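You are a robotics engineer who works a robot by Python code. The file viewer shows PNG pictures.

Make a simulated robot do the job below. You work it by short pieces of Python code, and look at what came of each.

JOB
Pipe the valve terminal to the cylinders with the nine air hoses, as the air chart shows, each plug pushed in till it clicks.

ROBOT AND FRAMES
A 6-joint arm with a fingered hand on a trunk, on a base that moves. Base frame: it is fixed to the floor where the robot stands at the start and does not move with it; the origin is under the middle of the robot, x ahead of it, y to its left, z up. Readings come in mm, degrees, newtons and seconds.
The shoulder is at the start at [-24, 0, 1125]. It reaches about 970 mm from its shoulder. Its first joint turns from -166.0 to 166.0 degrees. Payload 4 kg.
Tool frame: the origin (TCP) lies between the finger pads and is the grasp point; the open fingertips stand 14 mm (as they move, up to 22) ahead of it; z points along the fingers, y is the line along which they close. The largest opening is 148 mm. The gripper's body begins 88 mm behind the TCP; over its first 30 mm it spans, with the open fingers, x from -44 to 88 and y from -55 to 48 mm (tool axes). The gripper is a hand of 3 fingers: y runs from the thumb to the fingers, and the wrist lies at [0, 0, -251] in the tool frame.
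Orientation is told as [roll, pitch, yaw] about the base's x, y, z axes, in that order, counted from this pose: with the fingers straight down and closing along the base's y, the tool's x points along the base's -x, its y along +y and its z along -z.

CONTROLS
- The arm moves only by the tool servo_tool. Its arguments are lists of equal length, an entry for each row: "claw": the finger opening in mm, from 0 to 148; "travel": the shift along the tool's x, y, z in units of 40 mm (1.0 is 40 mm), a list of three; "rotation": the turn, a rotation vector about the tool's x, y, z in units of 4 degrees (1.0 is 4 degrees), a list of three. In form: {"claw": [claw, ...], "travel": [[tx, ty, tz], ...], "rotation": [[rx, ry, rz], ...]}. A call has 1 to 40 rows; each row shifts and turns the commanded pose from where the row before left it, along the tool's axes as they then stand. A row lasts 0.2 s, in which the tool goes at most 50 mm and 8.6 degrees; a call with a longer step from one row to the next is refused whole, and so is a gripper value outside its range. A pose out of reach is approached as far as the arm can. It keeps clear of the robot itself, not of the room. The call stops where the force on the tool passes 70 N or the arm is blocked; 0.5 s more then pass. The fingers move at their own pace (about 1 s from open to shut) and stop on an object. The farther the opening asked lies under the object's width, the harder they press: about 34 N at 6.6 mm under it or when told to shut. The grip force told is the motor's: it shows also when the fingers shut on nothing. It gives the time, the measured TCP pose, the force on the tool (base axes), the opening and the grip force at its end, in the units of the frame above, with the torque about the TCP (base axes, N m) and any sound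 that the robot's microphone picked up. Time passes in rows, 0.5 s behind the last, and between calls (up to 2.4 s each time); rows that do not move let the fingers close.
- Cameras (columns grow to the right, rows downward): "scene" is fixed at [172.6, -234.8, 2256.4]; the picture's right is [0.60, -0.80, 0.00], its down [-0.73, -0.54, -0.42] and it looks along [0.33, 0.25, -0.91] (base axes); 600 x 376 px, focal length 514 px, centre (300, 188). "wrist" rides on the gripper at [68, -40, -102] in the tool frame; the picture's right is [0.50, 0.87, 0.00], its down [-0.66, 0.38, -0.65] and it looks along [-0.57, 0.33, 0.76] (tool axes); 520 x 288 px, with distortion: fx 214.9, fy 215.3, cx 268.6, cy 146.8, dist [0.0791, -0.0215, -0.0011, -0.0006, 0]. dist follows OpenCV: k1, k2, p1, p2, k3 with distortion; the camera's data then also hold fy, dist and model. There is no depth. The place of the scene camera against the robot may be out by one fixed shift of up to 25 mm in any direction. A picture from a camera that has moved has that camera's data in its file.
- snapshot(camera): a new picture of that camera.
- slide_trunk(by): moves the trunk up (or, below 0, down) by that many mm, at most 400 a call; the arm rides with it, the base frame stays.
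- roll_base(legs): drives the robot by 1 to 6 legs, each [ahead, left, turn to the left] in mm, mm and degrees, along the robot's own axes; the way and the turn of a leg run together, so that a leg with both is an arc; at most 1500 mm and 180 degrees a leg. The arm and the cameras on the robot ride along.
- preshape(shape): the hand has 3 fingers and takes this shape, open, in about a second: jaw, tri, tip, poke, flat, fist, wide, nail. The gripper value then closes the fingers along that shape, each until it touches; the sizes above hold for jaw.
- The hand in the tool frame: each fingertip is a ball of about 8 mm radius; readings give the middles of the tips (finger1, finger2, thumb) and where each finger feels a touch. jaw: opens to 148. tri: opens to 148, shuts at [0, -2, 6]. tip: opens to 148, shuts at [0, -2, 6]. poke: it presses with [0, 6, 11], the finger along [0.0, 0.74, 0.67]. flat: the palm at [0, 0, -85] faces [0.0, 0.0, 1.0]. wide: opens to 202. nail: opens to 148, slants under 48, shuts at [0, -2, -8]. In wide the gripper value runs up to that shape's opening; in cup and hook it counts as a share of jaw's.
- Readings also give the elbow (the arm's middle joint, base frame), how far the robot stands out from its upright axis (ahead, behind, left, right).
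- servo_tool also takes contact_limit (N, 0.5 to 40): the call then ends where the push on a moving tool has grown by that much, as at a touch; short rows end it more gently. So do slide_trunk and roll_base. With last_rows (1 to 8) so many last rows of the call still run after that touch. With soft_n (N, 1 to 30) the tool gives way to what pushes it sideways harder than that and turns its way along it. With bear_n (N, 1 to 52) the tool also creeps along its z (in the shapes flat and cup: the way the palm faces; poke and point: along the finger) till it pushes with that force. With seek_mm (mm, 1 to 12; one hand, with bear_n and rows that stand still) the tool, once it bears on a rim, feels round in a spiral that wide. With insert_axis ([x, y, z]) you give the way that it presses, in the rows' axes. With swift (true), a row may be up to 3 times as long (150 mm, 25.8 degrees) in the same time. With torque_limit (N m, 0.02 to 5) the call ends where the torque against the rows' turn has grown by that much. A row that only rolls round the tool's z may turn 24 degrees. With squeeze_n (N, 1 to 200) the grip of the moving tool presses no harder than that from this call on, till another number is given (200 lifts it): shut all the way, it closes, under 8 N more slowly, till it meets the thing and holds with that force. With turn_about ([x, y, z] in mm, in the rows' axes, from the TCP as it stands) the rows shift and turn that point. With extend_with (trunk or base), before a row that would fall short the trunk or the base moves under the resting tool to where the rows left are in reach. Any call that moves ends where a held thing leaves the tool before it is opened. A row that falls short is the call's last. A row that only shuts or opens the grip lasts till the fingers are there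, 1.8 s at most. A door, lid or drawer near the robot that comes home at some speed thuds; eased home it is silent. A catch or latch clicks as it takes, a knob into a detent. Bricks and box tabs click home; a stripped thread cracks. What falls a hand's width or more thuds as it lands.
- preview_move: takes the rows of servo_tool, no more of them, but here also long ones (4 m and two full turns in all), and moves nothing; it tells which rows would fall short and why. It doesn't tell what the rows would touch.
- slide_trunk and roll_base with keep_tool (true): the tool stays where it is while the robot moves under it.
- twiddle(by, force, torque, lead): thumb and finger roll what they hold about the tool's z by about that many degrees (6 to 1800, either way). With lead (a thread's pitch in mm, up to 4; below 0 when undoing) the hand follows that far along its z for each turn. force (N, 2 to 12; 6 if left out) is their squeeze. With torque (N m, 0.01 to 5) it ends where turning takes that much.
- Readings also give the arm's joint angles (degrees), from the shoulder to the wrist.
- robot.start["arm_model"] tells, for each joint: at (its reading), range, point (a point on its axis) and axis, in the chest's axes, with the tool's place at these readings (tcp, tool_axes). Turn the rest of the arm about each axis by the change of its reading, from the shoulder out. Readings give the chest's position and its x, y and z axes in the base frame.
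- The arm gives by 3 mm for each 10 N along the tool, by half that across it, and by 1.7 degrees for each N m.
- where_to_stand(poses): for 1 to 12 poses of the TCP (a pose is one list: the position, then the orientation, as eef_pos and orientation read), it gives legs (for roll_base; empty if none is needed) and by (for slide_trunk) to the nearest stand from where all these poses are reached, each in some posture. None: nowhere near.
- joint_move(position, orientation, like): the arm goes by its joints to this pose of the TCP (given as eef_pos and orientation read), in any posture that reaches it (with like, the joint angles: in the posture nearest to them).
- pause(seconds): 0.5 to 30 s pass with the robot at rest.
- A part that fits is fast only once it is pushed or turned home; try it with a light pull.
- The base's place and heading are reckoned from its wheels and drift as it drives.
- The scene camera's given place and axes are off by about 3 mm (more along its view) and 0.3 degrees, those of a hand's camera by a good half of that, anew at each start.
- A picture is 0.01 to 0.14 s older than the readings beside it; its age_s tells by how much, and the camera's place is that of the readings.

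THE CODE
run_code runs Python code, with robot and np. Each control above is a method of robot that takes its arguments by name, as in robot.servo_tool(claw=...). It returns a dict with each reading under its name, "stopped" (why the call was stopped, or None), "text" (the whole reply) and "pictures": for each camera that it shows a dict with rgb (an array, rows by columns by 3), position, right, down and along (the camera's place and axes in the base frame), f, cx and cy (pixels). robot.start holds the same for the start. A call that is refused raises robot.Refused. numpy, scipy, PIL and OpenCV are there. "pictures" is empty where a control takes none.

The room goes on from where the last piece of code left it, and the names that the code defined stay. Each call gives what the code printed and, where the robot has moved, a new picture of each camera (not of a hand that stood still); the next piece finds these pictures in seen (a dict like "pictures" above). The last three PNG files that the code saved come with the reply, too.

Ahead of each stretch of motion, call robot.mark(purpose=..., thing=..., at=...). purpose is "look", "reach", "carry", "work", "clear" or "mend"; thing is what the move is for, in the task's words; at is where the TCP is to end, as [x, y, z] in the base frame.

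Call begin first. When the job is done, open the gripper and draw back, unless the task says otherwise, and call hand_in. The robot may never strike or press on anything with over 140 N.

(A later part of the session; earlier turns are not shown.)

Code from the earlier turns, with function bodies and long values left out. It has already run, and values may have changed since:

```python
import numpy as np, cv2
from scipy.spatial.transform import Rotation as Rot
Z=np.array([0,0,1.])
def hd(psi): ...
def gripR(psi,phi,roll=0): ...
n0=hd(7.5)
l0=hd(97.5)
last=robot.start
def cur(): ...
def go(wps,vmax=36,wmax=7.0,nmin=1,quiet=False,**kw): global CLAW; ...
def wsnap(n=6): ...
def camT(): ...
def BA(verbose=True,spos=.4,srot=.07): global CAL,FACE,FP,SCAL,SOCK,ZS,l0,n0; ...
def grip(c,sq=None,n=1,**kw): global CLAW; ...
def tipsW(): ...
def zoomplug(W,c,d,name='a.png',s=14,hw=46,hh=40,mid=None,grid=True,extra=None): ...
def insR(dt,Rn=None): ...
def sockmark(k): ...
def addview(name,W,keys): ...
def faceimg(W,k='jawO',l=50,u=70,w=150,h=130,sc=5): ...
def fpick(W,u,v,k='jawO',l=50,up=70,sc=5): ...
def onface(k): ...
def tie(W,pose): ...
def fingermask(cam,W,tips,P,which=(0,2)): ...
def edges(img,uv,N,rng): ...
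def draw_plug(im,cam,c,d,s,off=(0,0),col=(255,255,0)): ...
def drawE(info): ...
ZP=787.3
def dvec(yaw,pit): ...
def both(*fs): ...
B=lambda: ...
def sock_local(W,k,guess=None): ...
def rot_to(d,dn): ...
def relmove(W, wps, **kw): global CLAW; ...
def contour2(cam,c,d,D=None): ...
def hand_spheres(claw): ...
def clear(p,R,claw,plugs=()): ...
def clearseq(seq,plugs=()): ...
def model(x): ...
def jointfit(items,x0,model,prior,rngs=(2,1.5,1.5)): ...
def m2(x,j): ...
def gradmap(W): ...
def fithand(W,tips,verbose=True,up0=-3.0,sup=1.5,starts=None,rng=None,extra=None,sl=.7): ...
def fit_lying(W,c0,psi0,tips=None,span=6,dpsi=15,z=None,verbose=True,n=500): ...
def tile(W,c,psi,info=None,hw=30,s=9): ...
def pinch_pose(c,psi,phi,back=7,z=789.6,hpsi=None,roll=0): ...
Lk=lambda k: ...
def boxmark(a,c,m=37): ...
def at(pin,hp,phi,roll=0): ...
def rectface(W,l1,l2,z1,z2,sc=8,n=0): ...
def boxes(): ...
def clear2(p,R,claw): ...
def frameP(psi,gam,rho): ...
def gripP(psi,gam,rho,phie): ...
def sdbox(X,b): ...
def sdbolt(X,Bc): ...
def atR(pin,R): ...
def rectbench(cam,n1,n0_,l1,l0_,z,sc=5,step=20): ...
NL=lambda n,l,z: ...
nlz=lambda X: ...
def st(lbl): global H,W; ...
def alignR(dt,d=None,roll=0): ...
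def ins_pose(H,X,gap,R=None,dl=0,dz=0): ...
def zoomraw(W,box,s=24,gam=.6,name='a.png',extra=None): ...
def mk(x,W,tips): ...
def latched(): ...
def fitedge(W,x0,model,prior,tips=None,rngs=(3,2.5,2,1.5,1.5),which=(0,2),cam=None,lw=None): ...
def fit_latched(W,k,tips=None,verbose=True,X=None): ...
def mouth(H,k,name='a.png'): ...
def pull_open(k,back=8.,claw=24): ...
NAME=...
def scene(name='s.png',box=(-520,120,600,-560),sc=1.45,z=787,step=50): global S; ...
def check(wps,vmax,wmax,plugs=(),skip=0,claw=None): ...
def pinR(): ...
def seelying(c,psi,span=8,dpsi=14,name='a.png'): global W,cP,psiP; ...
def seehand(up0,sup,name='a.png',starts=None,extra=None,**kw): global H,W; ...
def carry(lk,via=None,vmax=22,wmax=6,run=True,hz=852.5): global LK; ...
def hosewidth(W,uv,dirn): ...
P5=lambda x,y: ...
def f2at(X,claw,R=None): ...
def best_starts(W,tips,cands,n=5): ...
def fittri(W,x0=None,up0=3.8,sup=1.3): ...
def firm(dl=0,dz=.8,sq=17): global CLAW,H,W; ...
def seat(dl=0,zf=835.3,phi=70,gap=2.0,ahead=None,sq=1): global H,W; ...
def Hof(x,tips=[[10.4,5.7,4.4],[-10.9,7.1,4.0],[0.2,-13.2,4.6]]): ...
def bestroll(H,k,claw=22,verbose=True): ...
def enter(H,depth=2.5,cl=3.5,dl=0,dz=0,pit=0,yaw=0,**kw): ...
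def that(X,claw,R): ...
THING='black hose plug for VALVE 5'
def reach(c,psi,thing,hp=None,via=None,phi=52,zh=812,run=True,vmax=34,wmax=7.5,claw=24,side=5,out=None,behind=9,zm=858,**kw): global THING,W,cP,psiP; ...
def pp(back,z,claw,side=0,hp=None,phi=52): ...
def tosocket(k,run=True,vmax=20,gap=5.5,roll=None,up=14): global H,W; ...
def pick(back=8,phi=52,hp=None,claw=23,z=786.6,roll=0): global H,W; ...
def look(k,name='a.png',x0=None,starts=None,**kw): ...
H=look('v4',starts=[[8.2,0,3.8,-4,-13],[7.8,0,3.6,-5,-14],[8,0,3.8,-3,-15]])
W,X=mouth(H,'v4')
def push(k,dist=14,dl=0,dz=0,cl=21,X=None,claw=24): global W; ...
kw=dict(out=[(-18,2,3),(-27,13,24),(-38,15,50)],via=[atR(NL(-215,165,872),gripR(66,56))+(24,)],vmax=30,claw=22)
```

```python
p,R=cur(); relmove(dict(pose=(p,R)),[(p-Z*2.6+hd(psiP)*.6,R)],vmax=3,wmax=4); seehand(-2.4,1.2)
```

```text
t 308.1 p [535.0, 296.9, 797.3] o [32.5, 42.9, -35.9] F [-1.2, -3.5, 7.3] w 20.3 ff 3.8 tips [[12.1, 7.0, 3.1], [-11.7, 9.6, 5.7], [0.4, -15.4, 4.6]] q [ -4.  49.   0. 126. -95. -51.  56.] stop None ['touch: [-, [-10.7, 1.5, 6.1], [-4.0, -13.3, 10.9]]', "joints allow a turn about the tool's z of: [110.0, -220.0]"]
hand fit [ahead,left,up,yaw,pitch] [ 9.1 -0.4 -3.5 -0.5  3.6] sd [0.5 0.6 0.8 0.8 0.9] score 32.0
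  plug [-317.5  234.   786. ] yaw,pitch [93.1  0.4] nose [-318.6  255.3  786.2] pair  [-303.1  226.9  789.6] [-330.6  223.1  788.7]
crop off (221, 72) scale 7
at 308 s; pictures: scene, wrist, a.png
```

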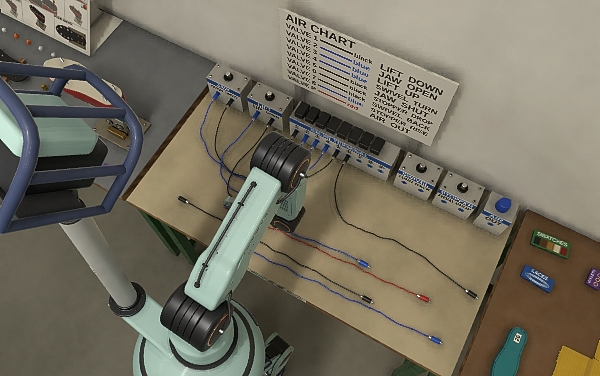

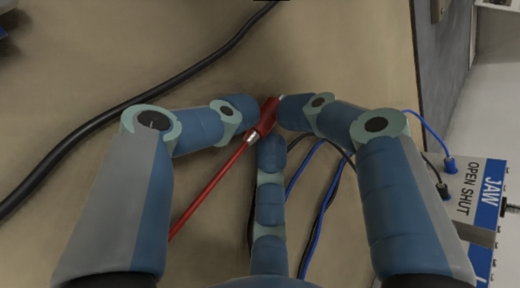

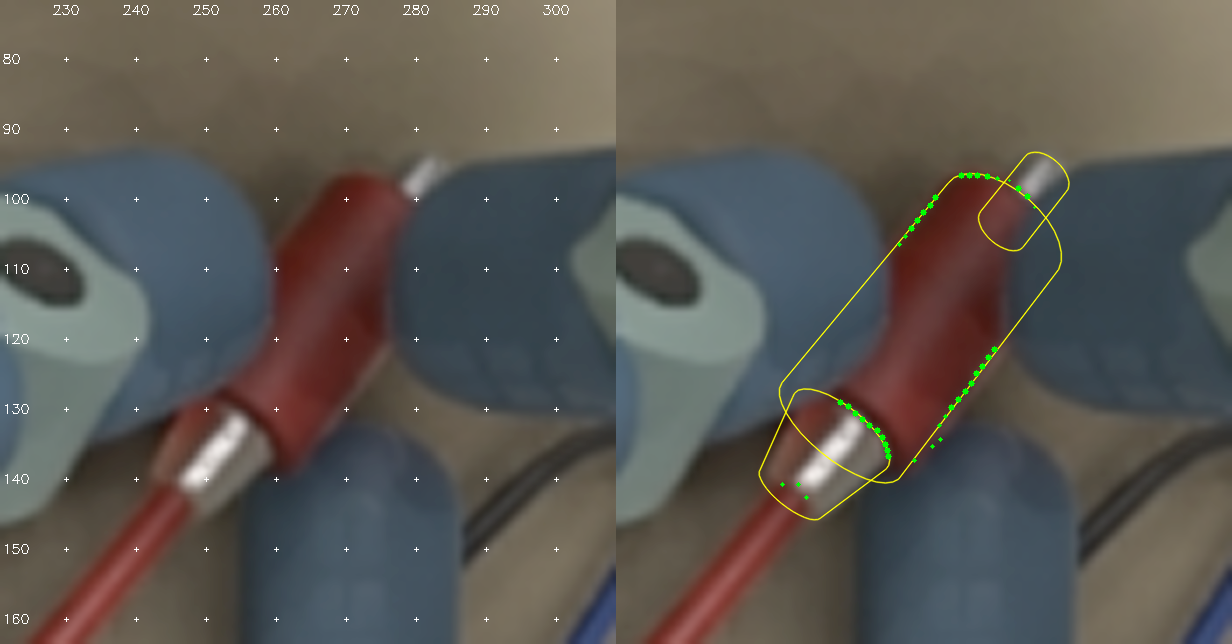

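```python
carry('v6',via=[atR(NL(-275,212,836),gripR(84,53)),atR(NL(-165,155,864),gripR(48,56)),atR(NL(-72,50,866),gripR(19,60))],vmax=22); scene()
```

```text
path rows 21 ikerr 0.0 j5max -51 dq 6 q end [  1.  46. 119. -10. -55.  61.] box (16.3, 'f10', 20) table (10.4, 'th0', 0) plugs (12.0, 'f20', 20) OK
t 312.7 p [843.2, 102.2, 858.7] o [42.7, 50.2, -121.3] F [-0.3, -0.5, -0.2] w 15.5 ff 3.7 tips [[8.8, 5.2, 2.7], [-11.6, 6.6, 4.8], [-0.1, -14.2, 5.1]] q [  1.  46.   0. 119. -10. -55.  62.] stop None ['touch: [-, [-10.2, 0.4, 7.1], [-3.3, -10.9, 6.1]]', "joints allow a turn about the tool's z of: [110.0, -230.0]"]
  err [-0.1  1.6 -2.5] [0.5 0.1 0.2] rows 21
hand fit [ahead,left,up,yaw,pitch] [  9.6  -0.2  -2.7  15.6 -13.1] sd [0.7 0.7 0.6 0.9 0.9] score 22.6
  plug [-26.9  -5.7 847. ] yaw,pitch [16.1 -6.3] nose [ -6.6   0.1 844.6] pair  [-35.7 -19.7 850.4] [-36.    4.  850.1]
crop off (214, 70) scale 7
at 313 s; pictures: scene, wrist, a.png, s.png
```

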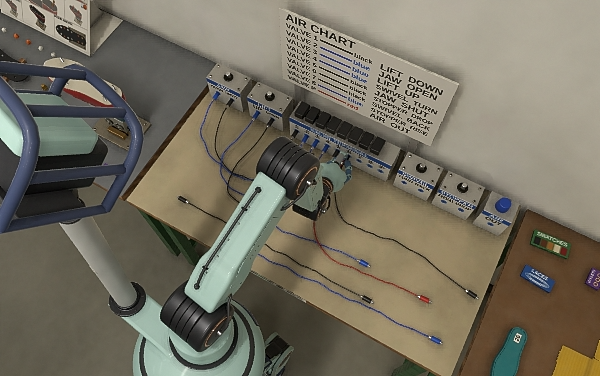

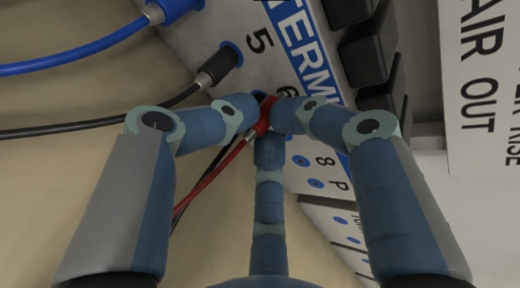

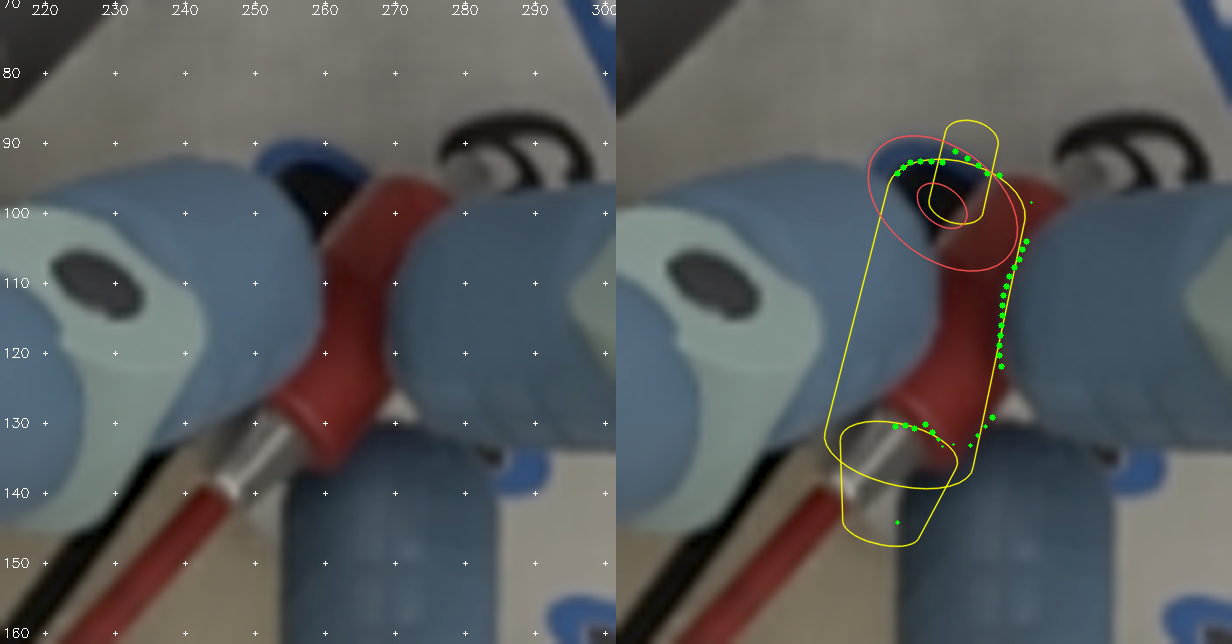

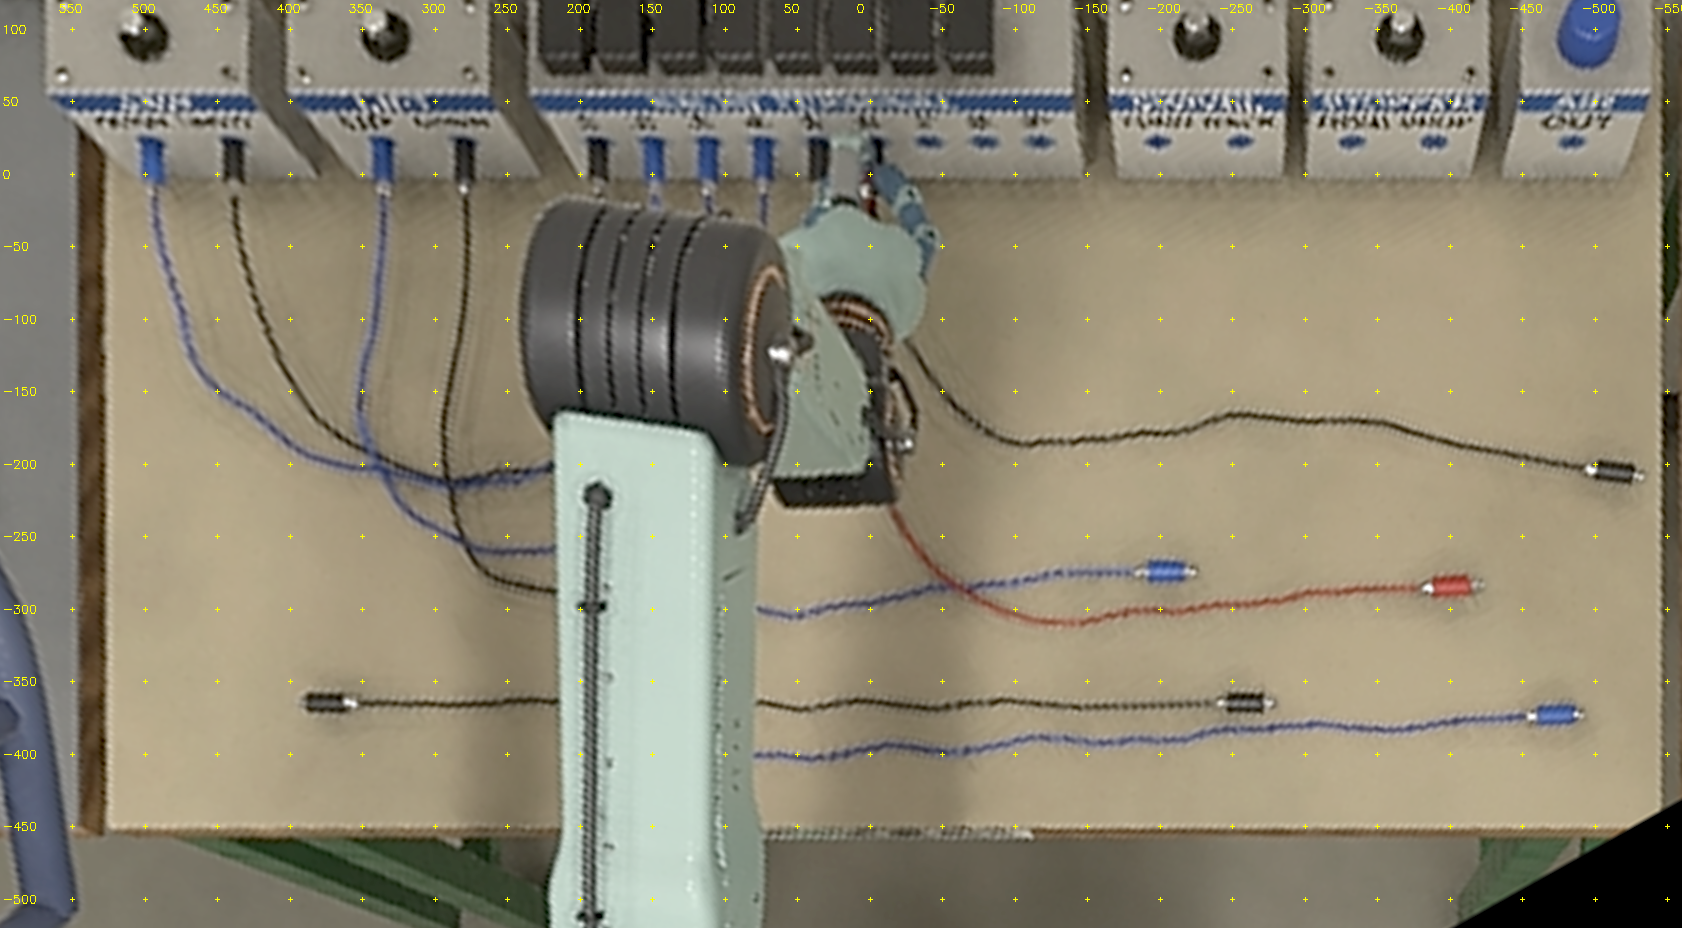

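```python
seehand(-3,1.2,starts=[np.array([9,0,-3,0,6.]),np.array([9.5,0,-3,1,8.])],extra=sockmark('v6'))
```

```text
hand fit [ahead,left,up,yaw,pitch] [ 9.4  0.4 -2.7  1.3  1.3] sd [0.5 0.6 0.8 0.9 0.9] score 24.7
  plug [-26.2  -7.4 849.4] yaw,pitch [2.  8.2] nose [ -5.1  -6.6 852.4] pair  [-35.7 -19.7 850.4] [-36.    4.  850.1]
crop off (219, 71) scale 7
at 313 s; pictures: a.png
```

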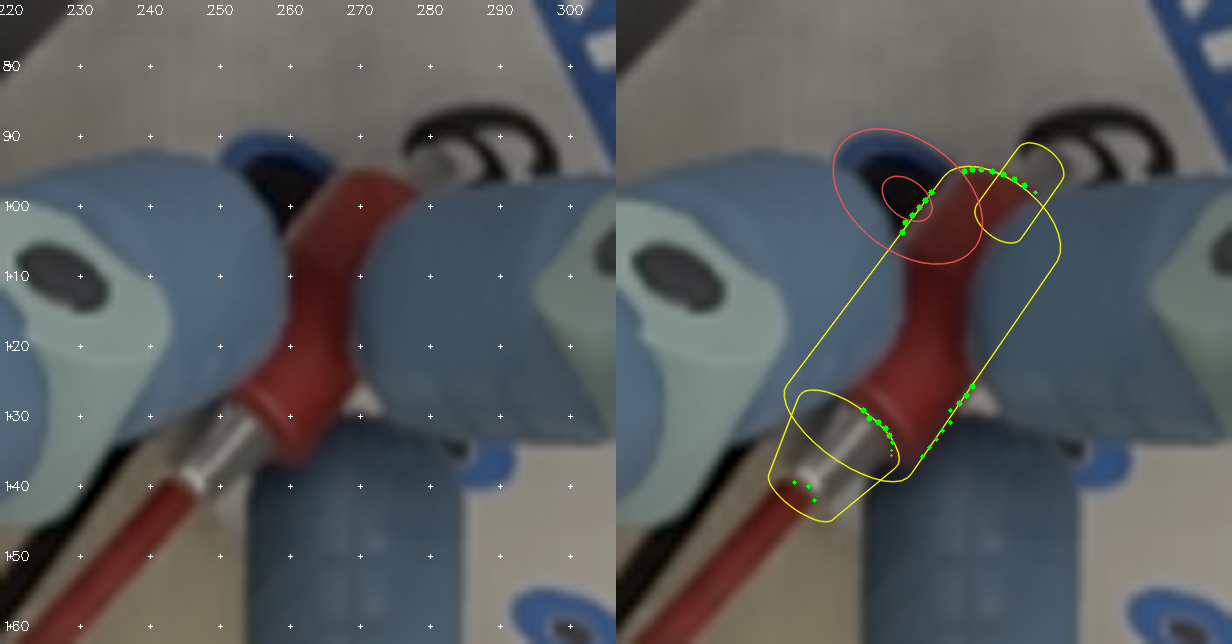

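```python
pz=seat(dl=-0.2,ahead=8.6,zf=835.6)
```

```text
t 314.3 p [846.5, 101.0, 843.6] o [54.4, 54.2, -113.4] F [0.2, -0.2, 1.0] w 14.6 ff 0.9 tips [[12.7, 8.6, 4.6], [-11.7, 8.3, 4.8], [-0.6, -14.6, 6.1]] q [  0.  53.   0. 118.  -7. -69.  60.] stop None ['touch: [[8.9, 5.2, 9.0], [-8.2, 3.2, 4.9], [-1.1, -9.7, 5.2]]', "joints allow a turn about the tool's z of: [110.0, -230.0]"]
hand fit [ahead,left,up,yaw,pitch] [10.3  0.  -0.1  5.2 14.8] sd [0.3 0.4 0.6 1.3 2. ] score 14.9
  plug [-22.3 -10.  840.9] yaw,pitch [ 5.4 29.8] nose [ -3.9  -8.2 851.5] pair  [-31.5 -23.  836.4] [-30.6   2.3 834.1]
crop off (225, 70) scale 7
pair height 835.3
at 314 s; pictures: scene, wrist, a.png
```

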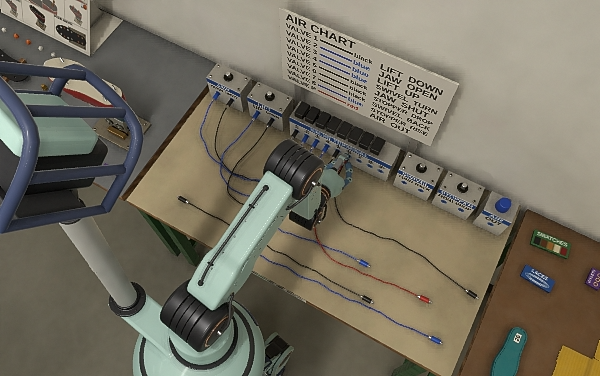

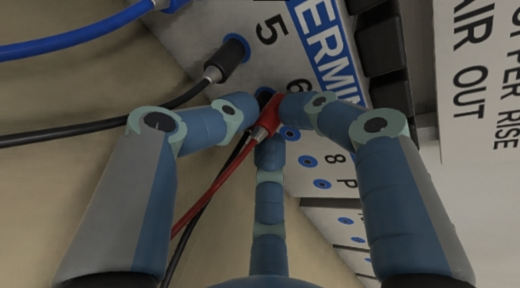

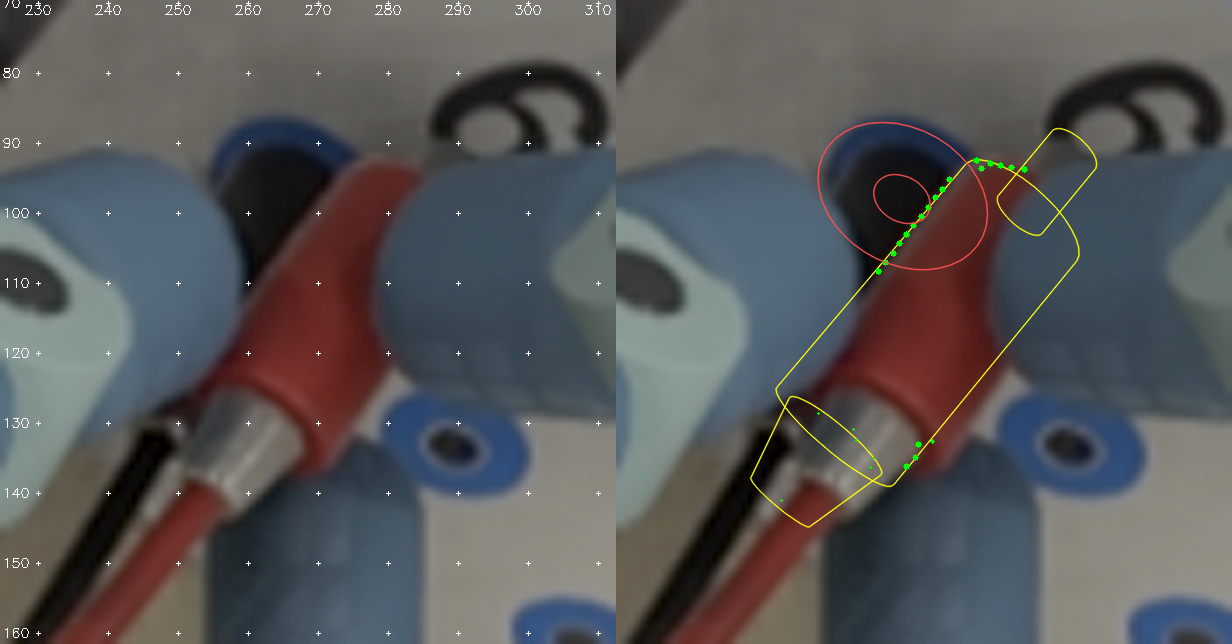

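```python
firm(dz=1.0); tosocket('vP',run=False,vmax=17)
```

```text
t 315.0 p [845.8, 102.3, 843.6] o [54.4, 54.2, -113.4] F [-0.7, -0.1, 1.8] w 14.5 ff 12.6 tips [[10.8, 5.7, 5.3], [-9.2, 6.3, 3.2], [-0.6, -12.4, 5.1]] q [  0.  53.   0. 118.  -7. -69.  60.] stop None ['touch: [[7.4, 3.2, 7.7], [-5.4, 3.6, 4.0], [0.1, -7.7, 4.2]]', "joints allow a turn about the tool's z of: [110.0, -230.0]"]
hand fit [ahead,left,up,yaw,pitch] [  9.5   0.3   3.4   2.  -12.7] sd [0.7 0.5 0.6 0.6 0.5] score 28.0
crop off (225, 70) scale 7
roll 0 plug room 60.3 table 32.8 box 2.6
path rows 10 ikerr 0.0 j5max -63 dq 2 q end [ 14.  54. 112. -22. -63.  64.] box (18.5, 'f10', 8) table (35.1, 'th1', 8) plugs (4.2, 'th0', 0) OK
at 315 s; pictures: scene, wrist, b.png
```

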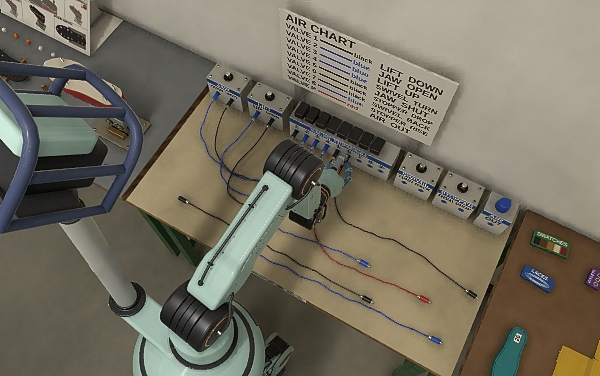

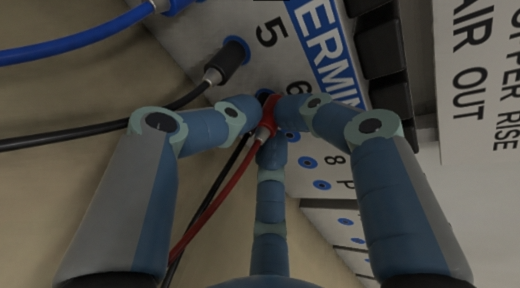

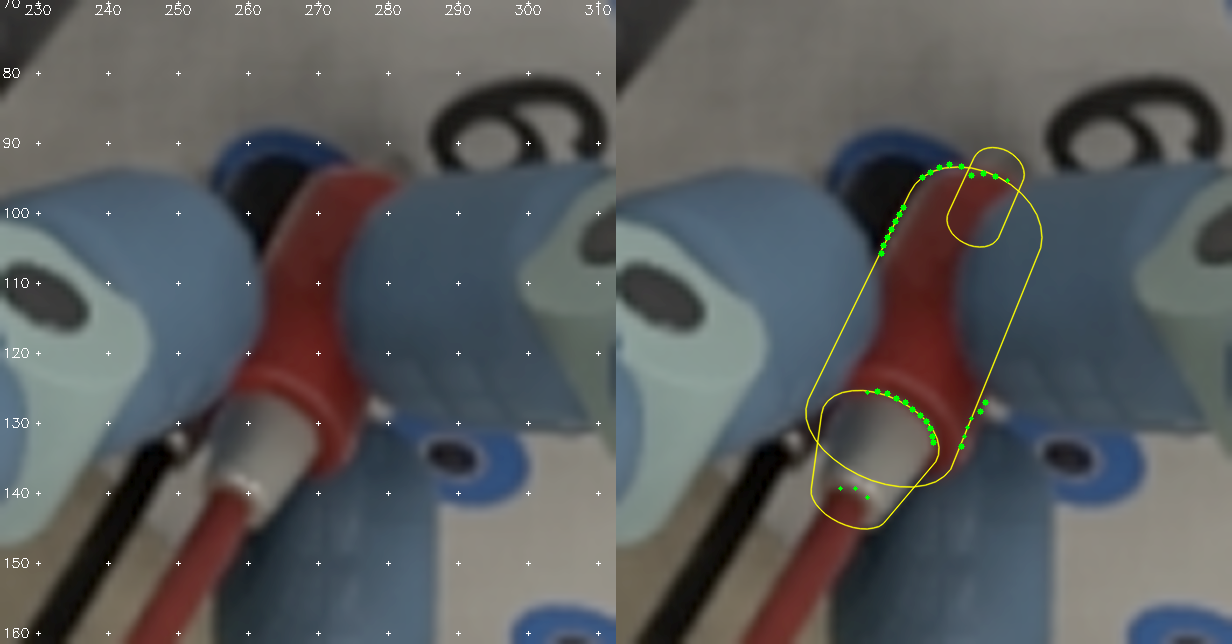

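```python
def tosocket(k,run=True,vmax=20,gap=5.5,roll=None,up=14):
    global H,W
    H2=Hof(H['x']+np.array([0,0,0,-2.4,-.5]),last['fingertips'])
    roll=bestroll(H2,k) if roll is None else roll
    p,R=W['pose']; Pf,Rf=ins_pose(H2,SOCK[k],gap,alignR(H2['dt'],roll=roll)); dlt=(Pf-p)@l0; s=np.sign(dlt)
    top=max(p[2]+up,Pf[2]+22)
    Rm=(Rot.from_rotvec(Rot.from_matrix(Rf@R.T).as_rotvec()*.55)).as_matrix()@R
    a=p-n0*4; a[2]=p[2]+up-2; b=Pf-l0*s*min(12,abs(dlt)*.25)-n0*3; b[2]=top-2
    wps=[(a,R),(b,Rm),(Pf+Z*5-n0*1,Rf),(Pf,Rf)]
    ok=check(wps,vmax,6,latched(),skip=1,claw=12)
    if not(ok and run): return ok
    robot.mark(purpose='carry',thing=THING,at=[float(x) for x in Pf])
    go(wps,vmax=vmax,wmax=6); x=H2['x']; H=look(k,starts=[x,x+[-.7,0,.3,-1,-1],x+[.7,0,0,1,1]]); W=H['W']; return True
tosocket('vP',vmax=17)
```

```text
roll 0 plug room 63.0 table 32.8 box 2.8
path rows 10 ikerr 0.0 j5max -63 dq 3 q end [ 15.  55. 112. -25. -63.  65.] box (18.6, 'f10', 8) table (34.7, 'th3', 8) plugs (4.2, 'th0', 0) OK
t 317.5 p [858.0, -11.3, 834.6] o [51.1, 53.6, -115.0] F [-0.7, 0.8, -0.9] w 14.5 ff 11.4 tips [[10.8, 5.7, 5.3], [-9.2, 8.8, 3.8], [0.3, -14.2, 5.3]] q [ 16.  55.   0. 112. -26. -63.  65.] stop None ['touch: [[7.0, 3.0, 7.0], [-6.0, 3.1, 4.1], [-0.5, -7.7, 3.8]]', "joints allow a turn about the tool's z of: [100.0, -230.0]"]
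  err [ 1.2 -1.3  1.2] [0.1 0.1 0.1] rows 10
hand fit [ahead,left,up,yaw,pitch] [  8.7   0.4   3.3  -0.  -13.2] sd [0.9 0.6 0.7 0.7 0.6] score 27.7
crop off (235, 66) scale 9
socket local off [-0.3  0.4 -0.1] 31 | nose - socket [-5.1 -1.7  2. ] yaw,pitch [ 0.4 -0. ]
at 317 s; pictures: scene, wrist, a.png
```

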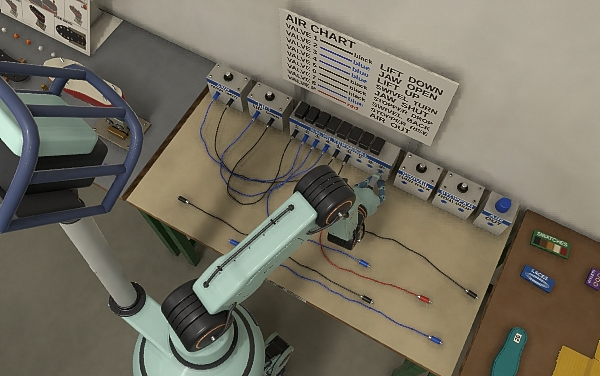

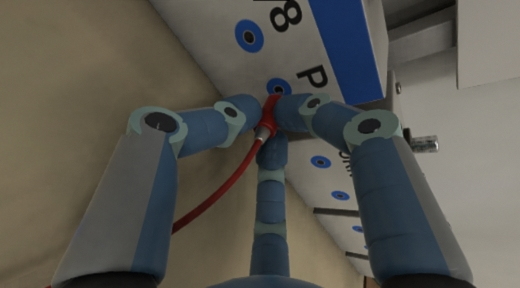

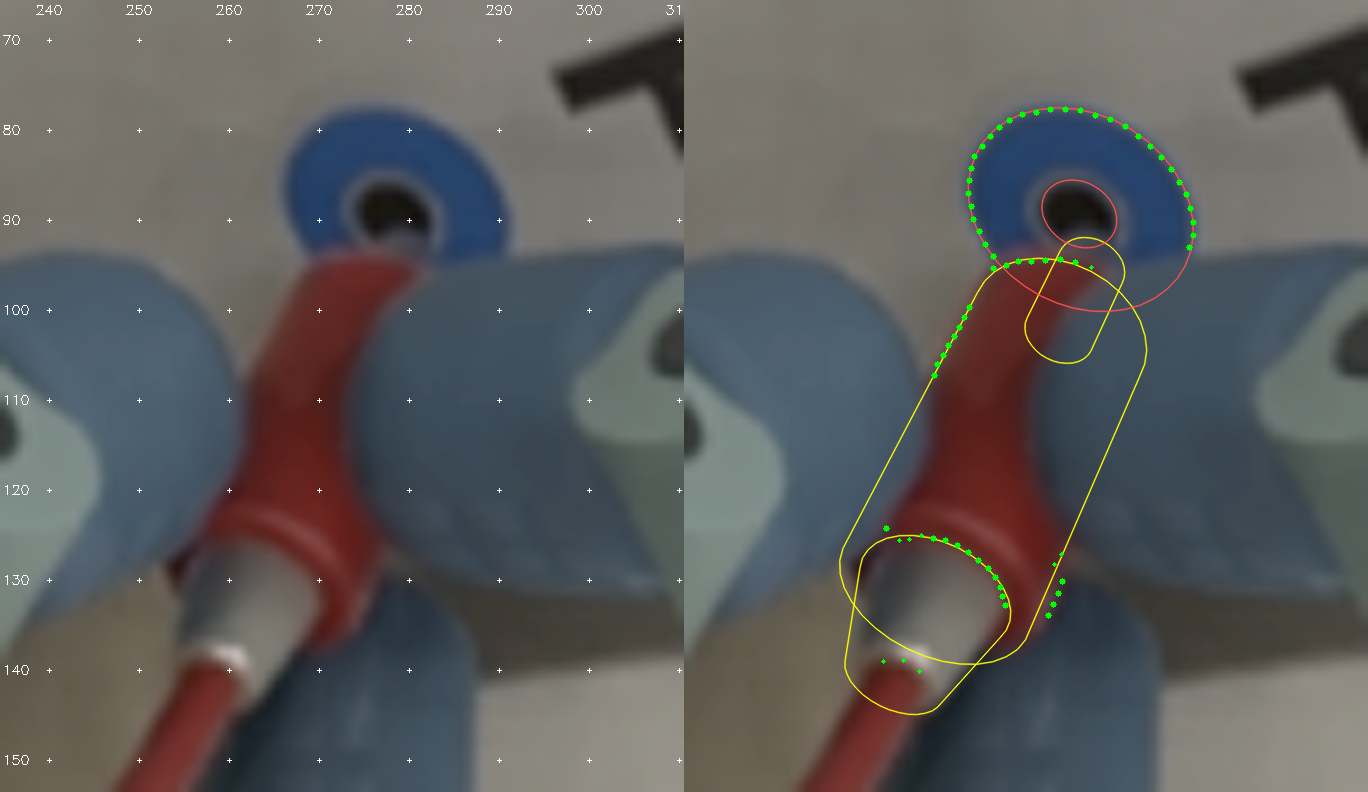

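```python
enter(H,dl=-.2); W,X=mouth(H,'vP')
```

```text
t 319.0 p [863.5, -9.7, 832.8] o [51.0, 53.7, -115.5] F [-2.4, -1.6, 0.4] w 14.9 ff 16.8 tips [[9.6, 6.1, 4.6], [-9.2, 7.2, 3.6], [0.3, -14.2, 5.3]] q [ 15.  55.   0. 111. -24. -62.  65.] stop None ['touch: [[7.1, 2.8, 7.3], [-5.9, 2.7, 4.0], [0.0, -8.8, 3.6]]', "joints allow a turn about the tool's z of: [100.0, -230.0]"]
nose-socket (grip assumed unchanged) [ 1.2  0.1 -0.6] 22
at 319 s; pictures: scene, wrist, a.png
```

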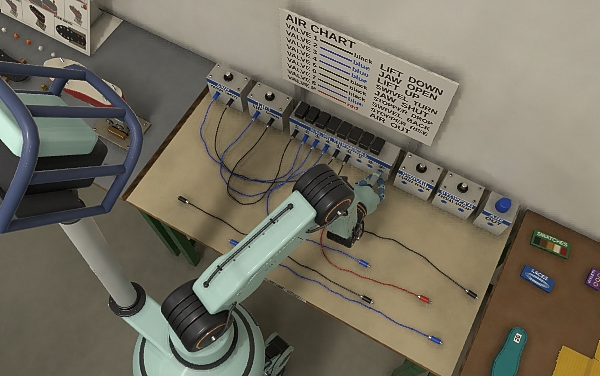

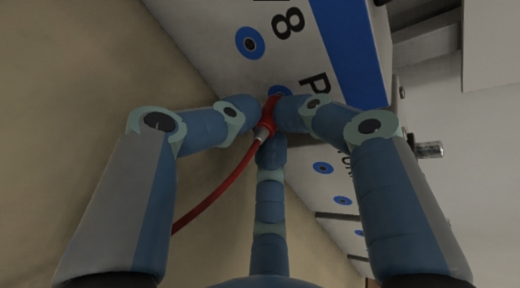

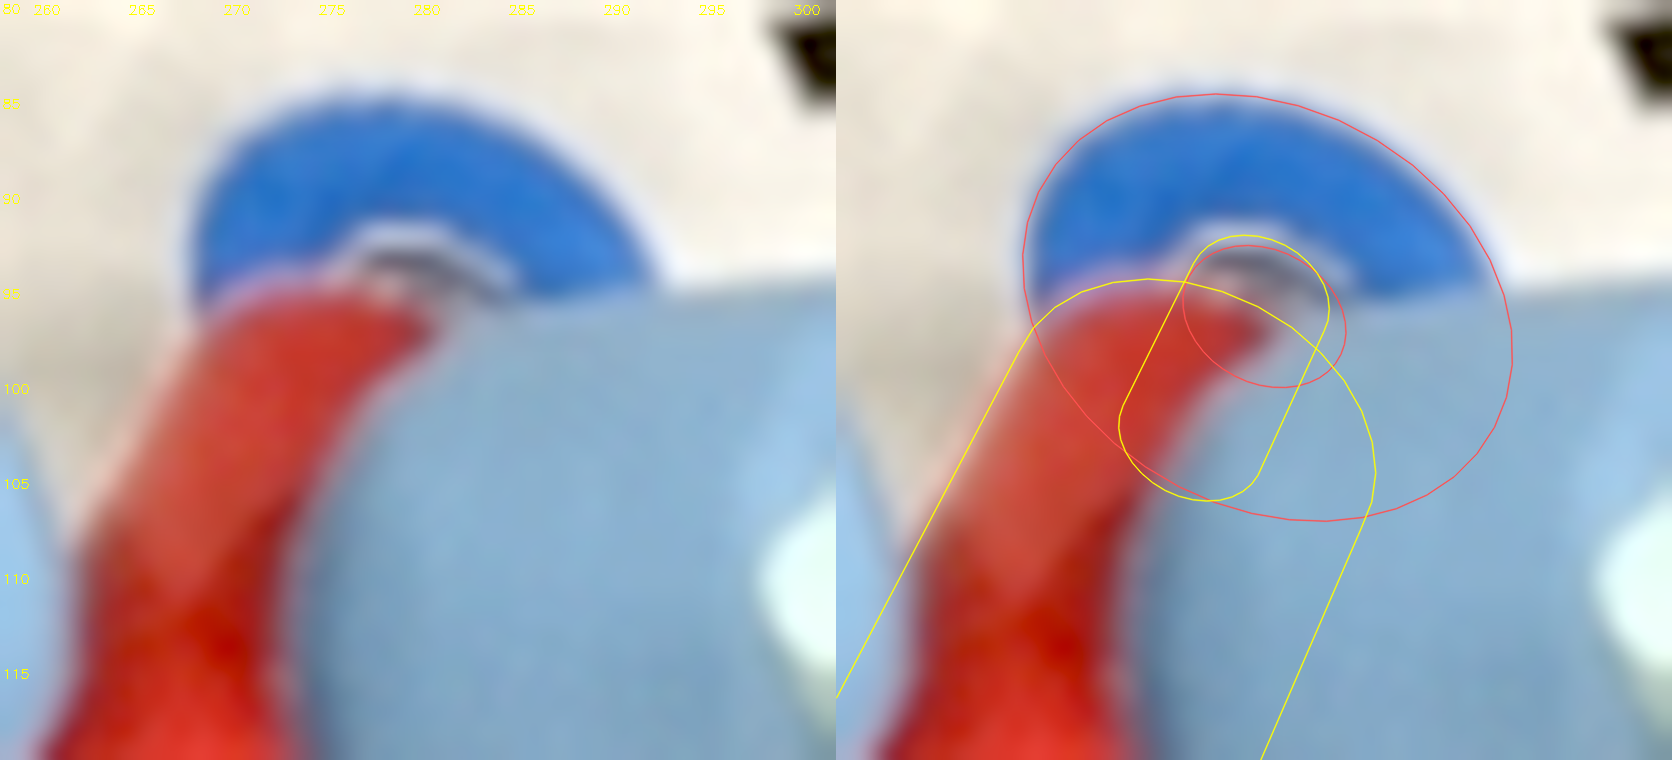

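```python
if push('vP',X=X,dist=13,cl=19,dz=.3): scene()
```

```text
t 320.7 p [872.1, -8.3, 833.2] o [51.0, 53.7, -115.5] F [-11.7, -3.9, 3.2] w 15.4 ff 17.2 tips [[9.6, 6.1, 4.6], [-9.2, 7.2, 3.6], [0.3, -14.2, 5.3]] q [ 14.  55.   0. 109. -24. -61.  66.] stop None ['touch: [[7.4, 3.4, 8.0], [-6.2, 2.8, 4.4], [0.0, -8.9, 4.1]]', "joints allow a turn about the tool's z of: [100.0, -230.0]", 'heard: snap']
advanced [8.7 0.3 0.4] snap True
t 322.2 p [871.2, -7.5, 833.5] o [51.2, 53.6, -115.4] F [5.4, 0.2, 0.3] w 14.6 ff 17.5 tips [[9.6, 6.1, 4.6], [-9.2, 7.2, 3.6], [0.3, -12.8, 4.9]] q [ 14.  55.   0. 110. -24. -62.  65.] stop None ['touch: [[6.4, 2.5, 7.0], [-5.4, 3.2, 3.6], [0.0, -9.2, 3.5]]', "joints allow a turn about the tool's z of: [100.0, -230.0]"]
pull 5.4 N, moved -0.8
t 323.9 p [871.1, -7.5, 833.5] o [51.0, 53.7, -115.4] F [-0.2, -0.2, -0.3] w 24.5 ff 0.0 tips [[16.1, 9.5, 4.8], [-16.5, 9.1, 4.9], [0.7, -19.2, 4.8]] q [ 14.  55.   0. 109. -24. -62.  66.] stop None ['mean force: [0.51, -0.39, 0.44]', "joints allow a turn about the tool's z of: [100.0, -230.0]"]
at 324 s; pictures: scene, wrist, s.png
```

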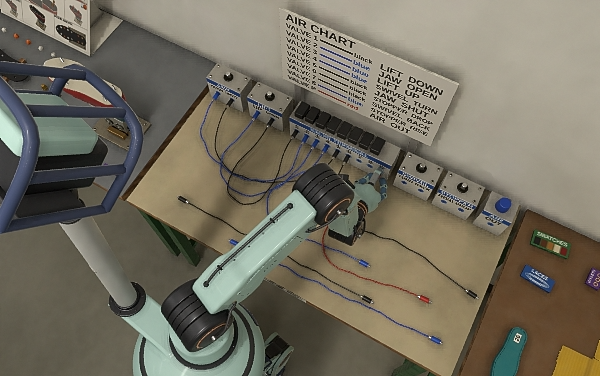

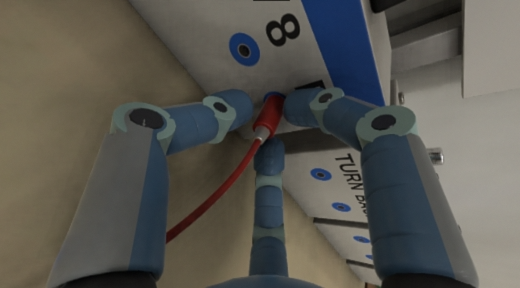

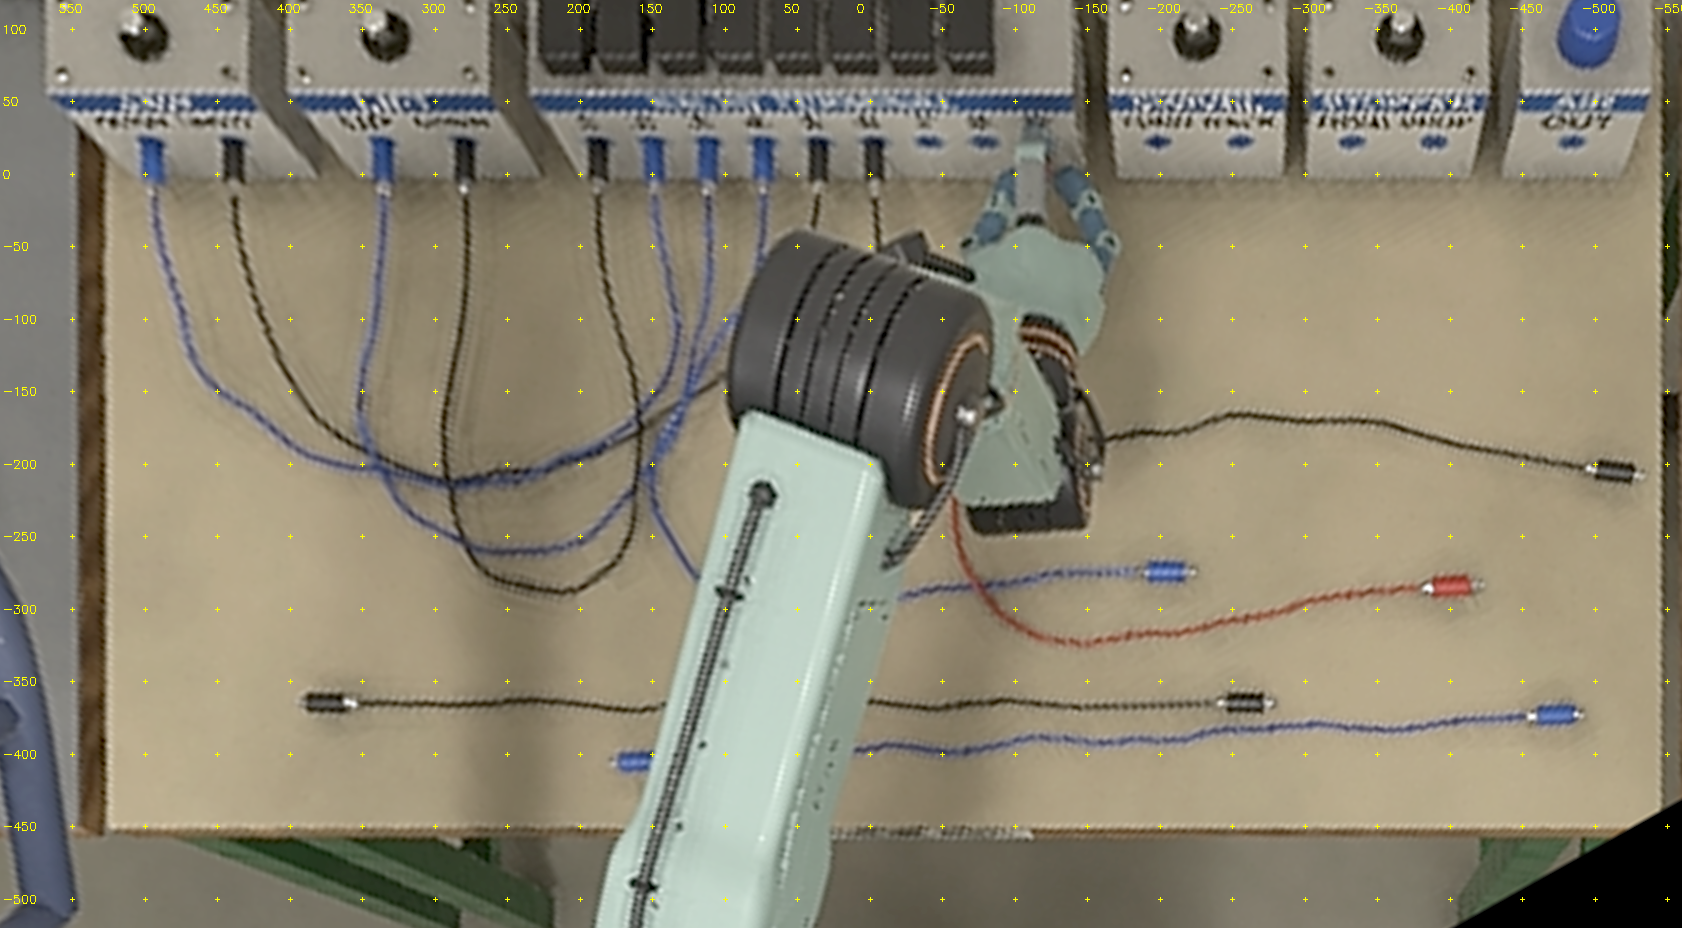

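```python
kw=dict(vmax=30)
if reach(NL(-274.5,-204,ZP),-82.5,'blue hose plug for SWIVEL TURN',run=False,**kw): reach(NL(-274.5,-204,ZP),-82.5,'blue hose plug for SWIVEL TURN',**kw)
```

```text
path rows 15 ikerr 0.0 j5max -52 dq 10 q end [ -1.  46. 121.  87. -52.  54.] box (22.6, 'f10', 0) table (20.1, 'th0', 13) plugs (12.4, 'th0', 0) OK
path rows 15 ikerr 0.0 j5max -52 dq 10 q end [ -1.  46. 121.  87. -52.  54.] box (22.6, 'f10', 0) table (20.1, 'th0', 13) plugs (12.4, 'th0', 0) OK
t 327.3 p [634.0, -113.0, 821.2] o [32.9, 43.1, 140.8] F [-0.2, -0.1, 0.1] w 23.5 ff 0.0 tips [[17.3, 10.1, 6.7], [-16.9, 10.7, 6.0], [0.2, -20.0, 6.3]] q [ -1.  46.   0. 122.  87. -52.  54.] stop None ["joints allow a turn about the tool's z of: [110.0, -220.0]"]
  err [-3.4  0.1  0.4] [-0.2  0.1 -0.1] rows 15
lying [ 633.8 -122.6  -83.2] sd [0.1 0.1 0.5] score 41.5 from face 273.7
nlz [-273.7 -204.   787.3] diff to guess [0.8 0.  0. ] -0.7
at 327 s; pictures: scene, wrist, a.png
```

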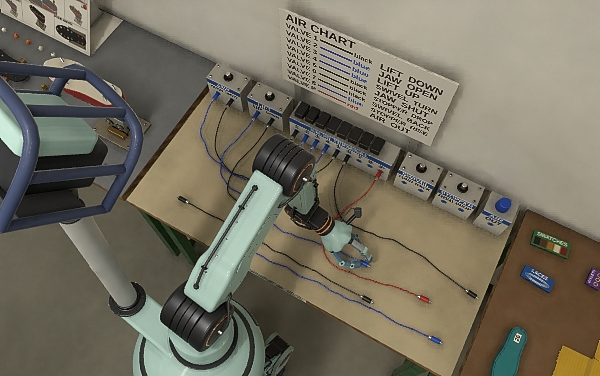

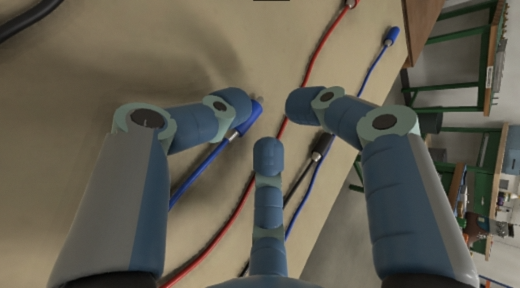

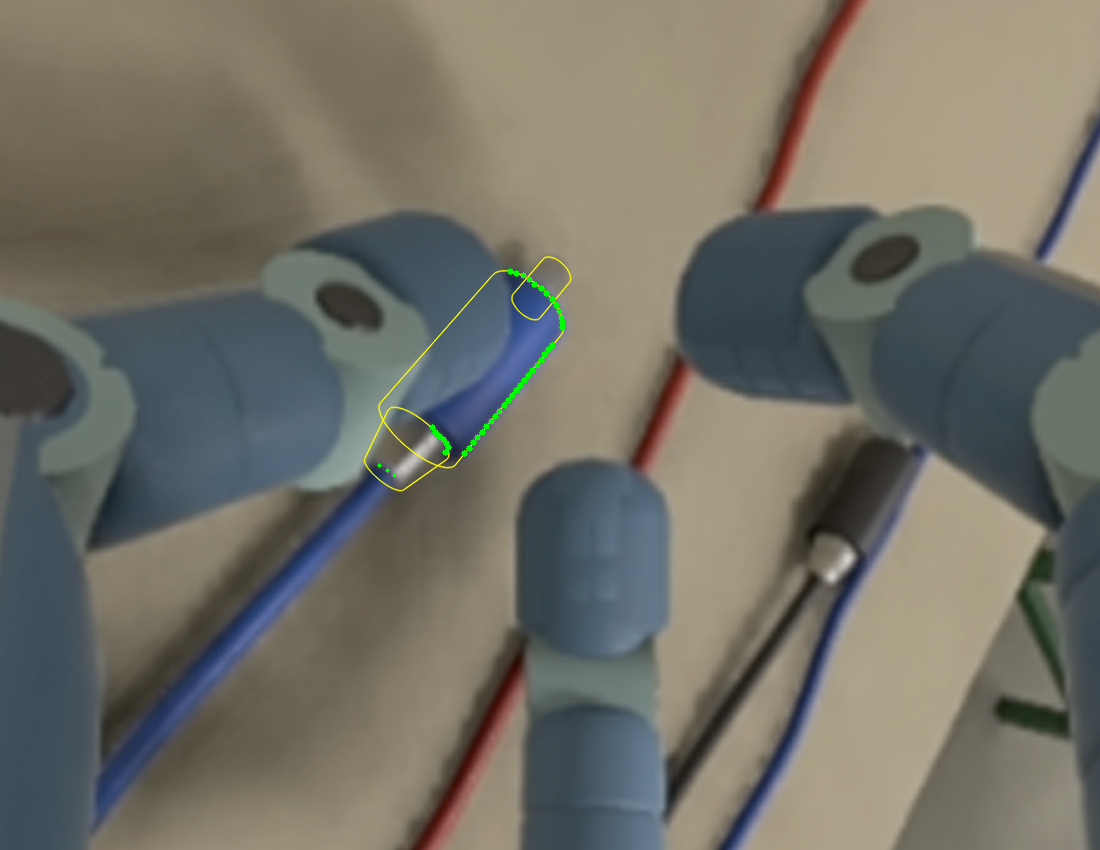

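```python
pick(back=8.2,z=786.3)
```

```text
box (np.float64(183.1), 'cam') plugs (np.float64(161.4), 'cam')
t 328.7 p [634.3, -114.2, 798.6] o [32.5, 43.5, 139.7] F [2.2, 0.1, 8.2] w 24.1 ff 0.0 tips [[17.3, 10.1, 6.7], [-15.6, 9.9, 5.5], [0.0, -18.9, 5.5]] q [ -1.  50.   0. 120.  86. -52.  57.] stop None ['touch: [-, [-22.8, 8.6, 9.9], [-4.9, -19.2, 14.1]]', "joints allow a turn about the tool's z of: [110.0, -230.0]"]
t 329.4 p [632.4, -114.8, 798.1] o [32.5, 43.3, 139.8] F [0.8, 0.6, 2.9] w 19.8 ff 4.4 tips [[10.6, 6.3, 3.1], [-12.4, 7.7, 4.4], [-0.7, -15.3, 4.2]] q [ -1.  50.   0. 120.  86. -52.  57.] stop None ['mean force: [1.58, 0.4, 5.04]', 'touch: [-, [-9.4, 3.3, 5.4], [-4.6, -12.9, 10.0]]', "joints allow a turn about the tool's z of: [110.0, -230.0]"]
hand fit [ahead,left,up,yaw,pitch] [ 9.5  0.7 -2.9  8.9 -5.6] sd [0.8 0.8 0.9 1.1 1.1] score 19.6
  plug [-271.5 -203.8  784.6] yaw,pitch [-81.7  -8.3] nose [-268.5 -224.7  781.5] pair  [-287.  -195.1  789.9] [-261.2 -194.5  789.1]
crop off (215, 71) scale 7
at 329 s; pictures: scene, wrist, a.png
```

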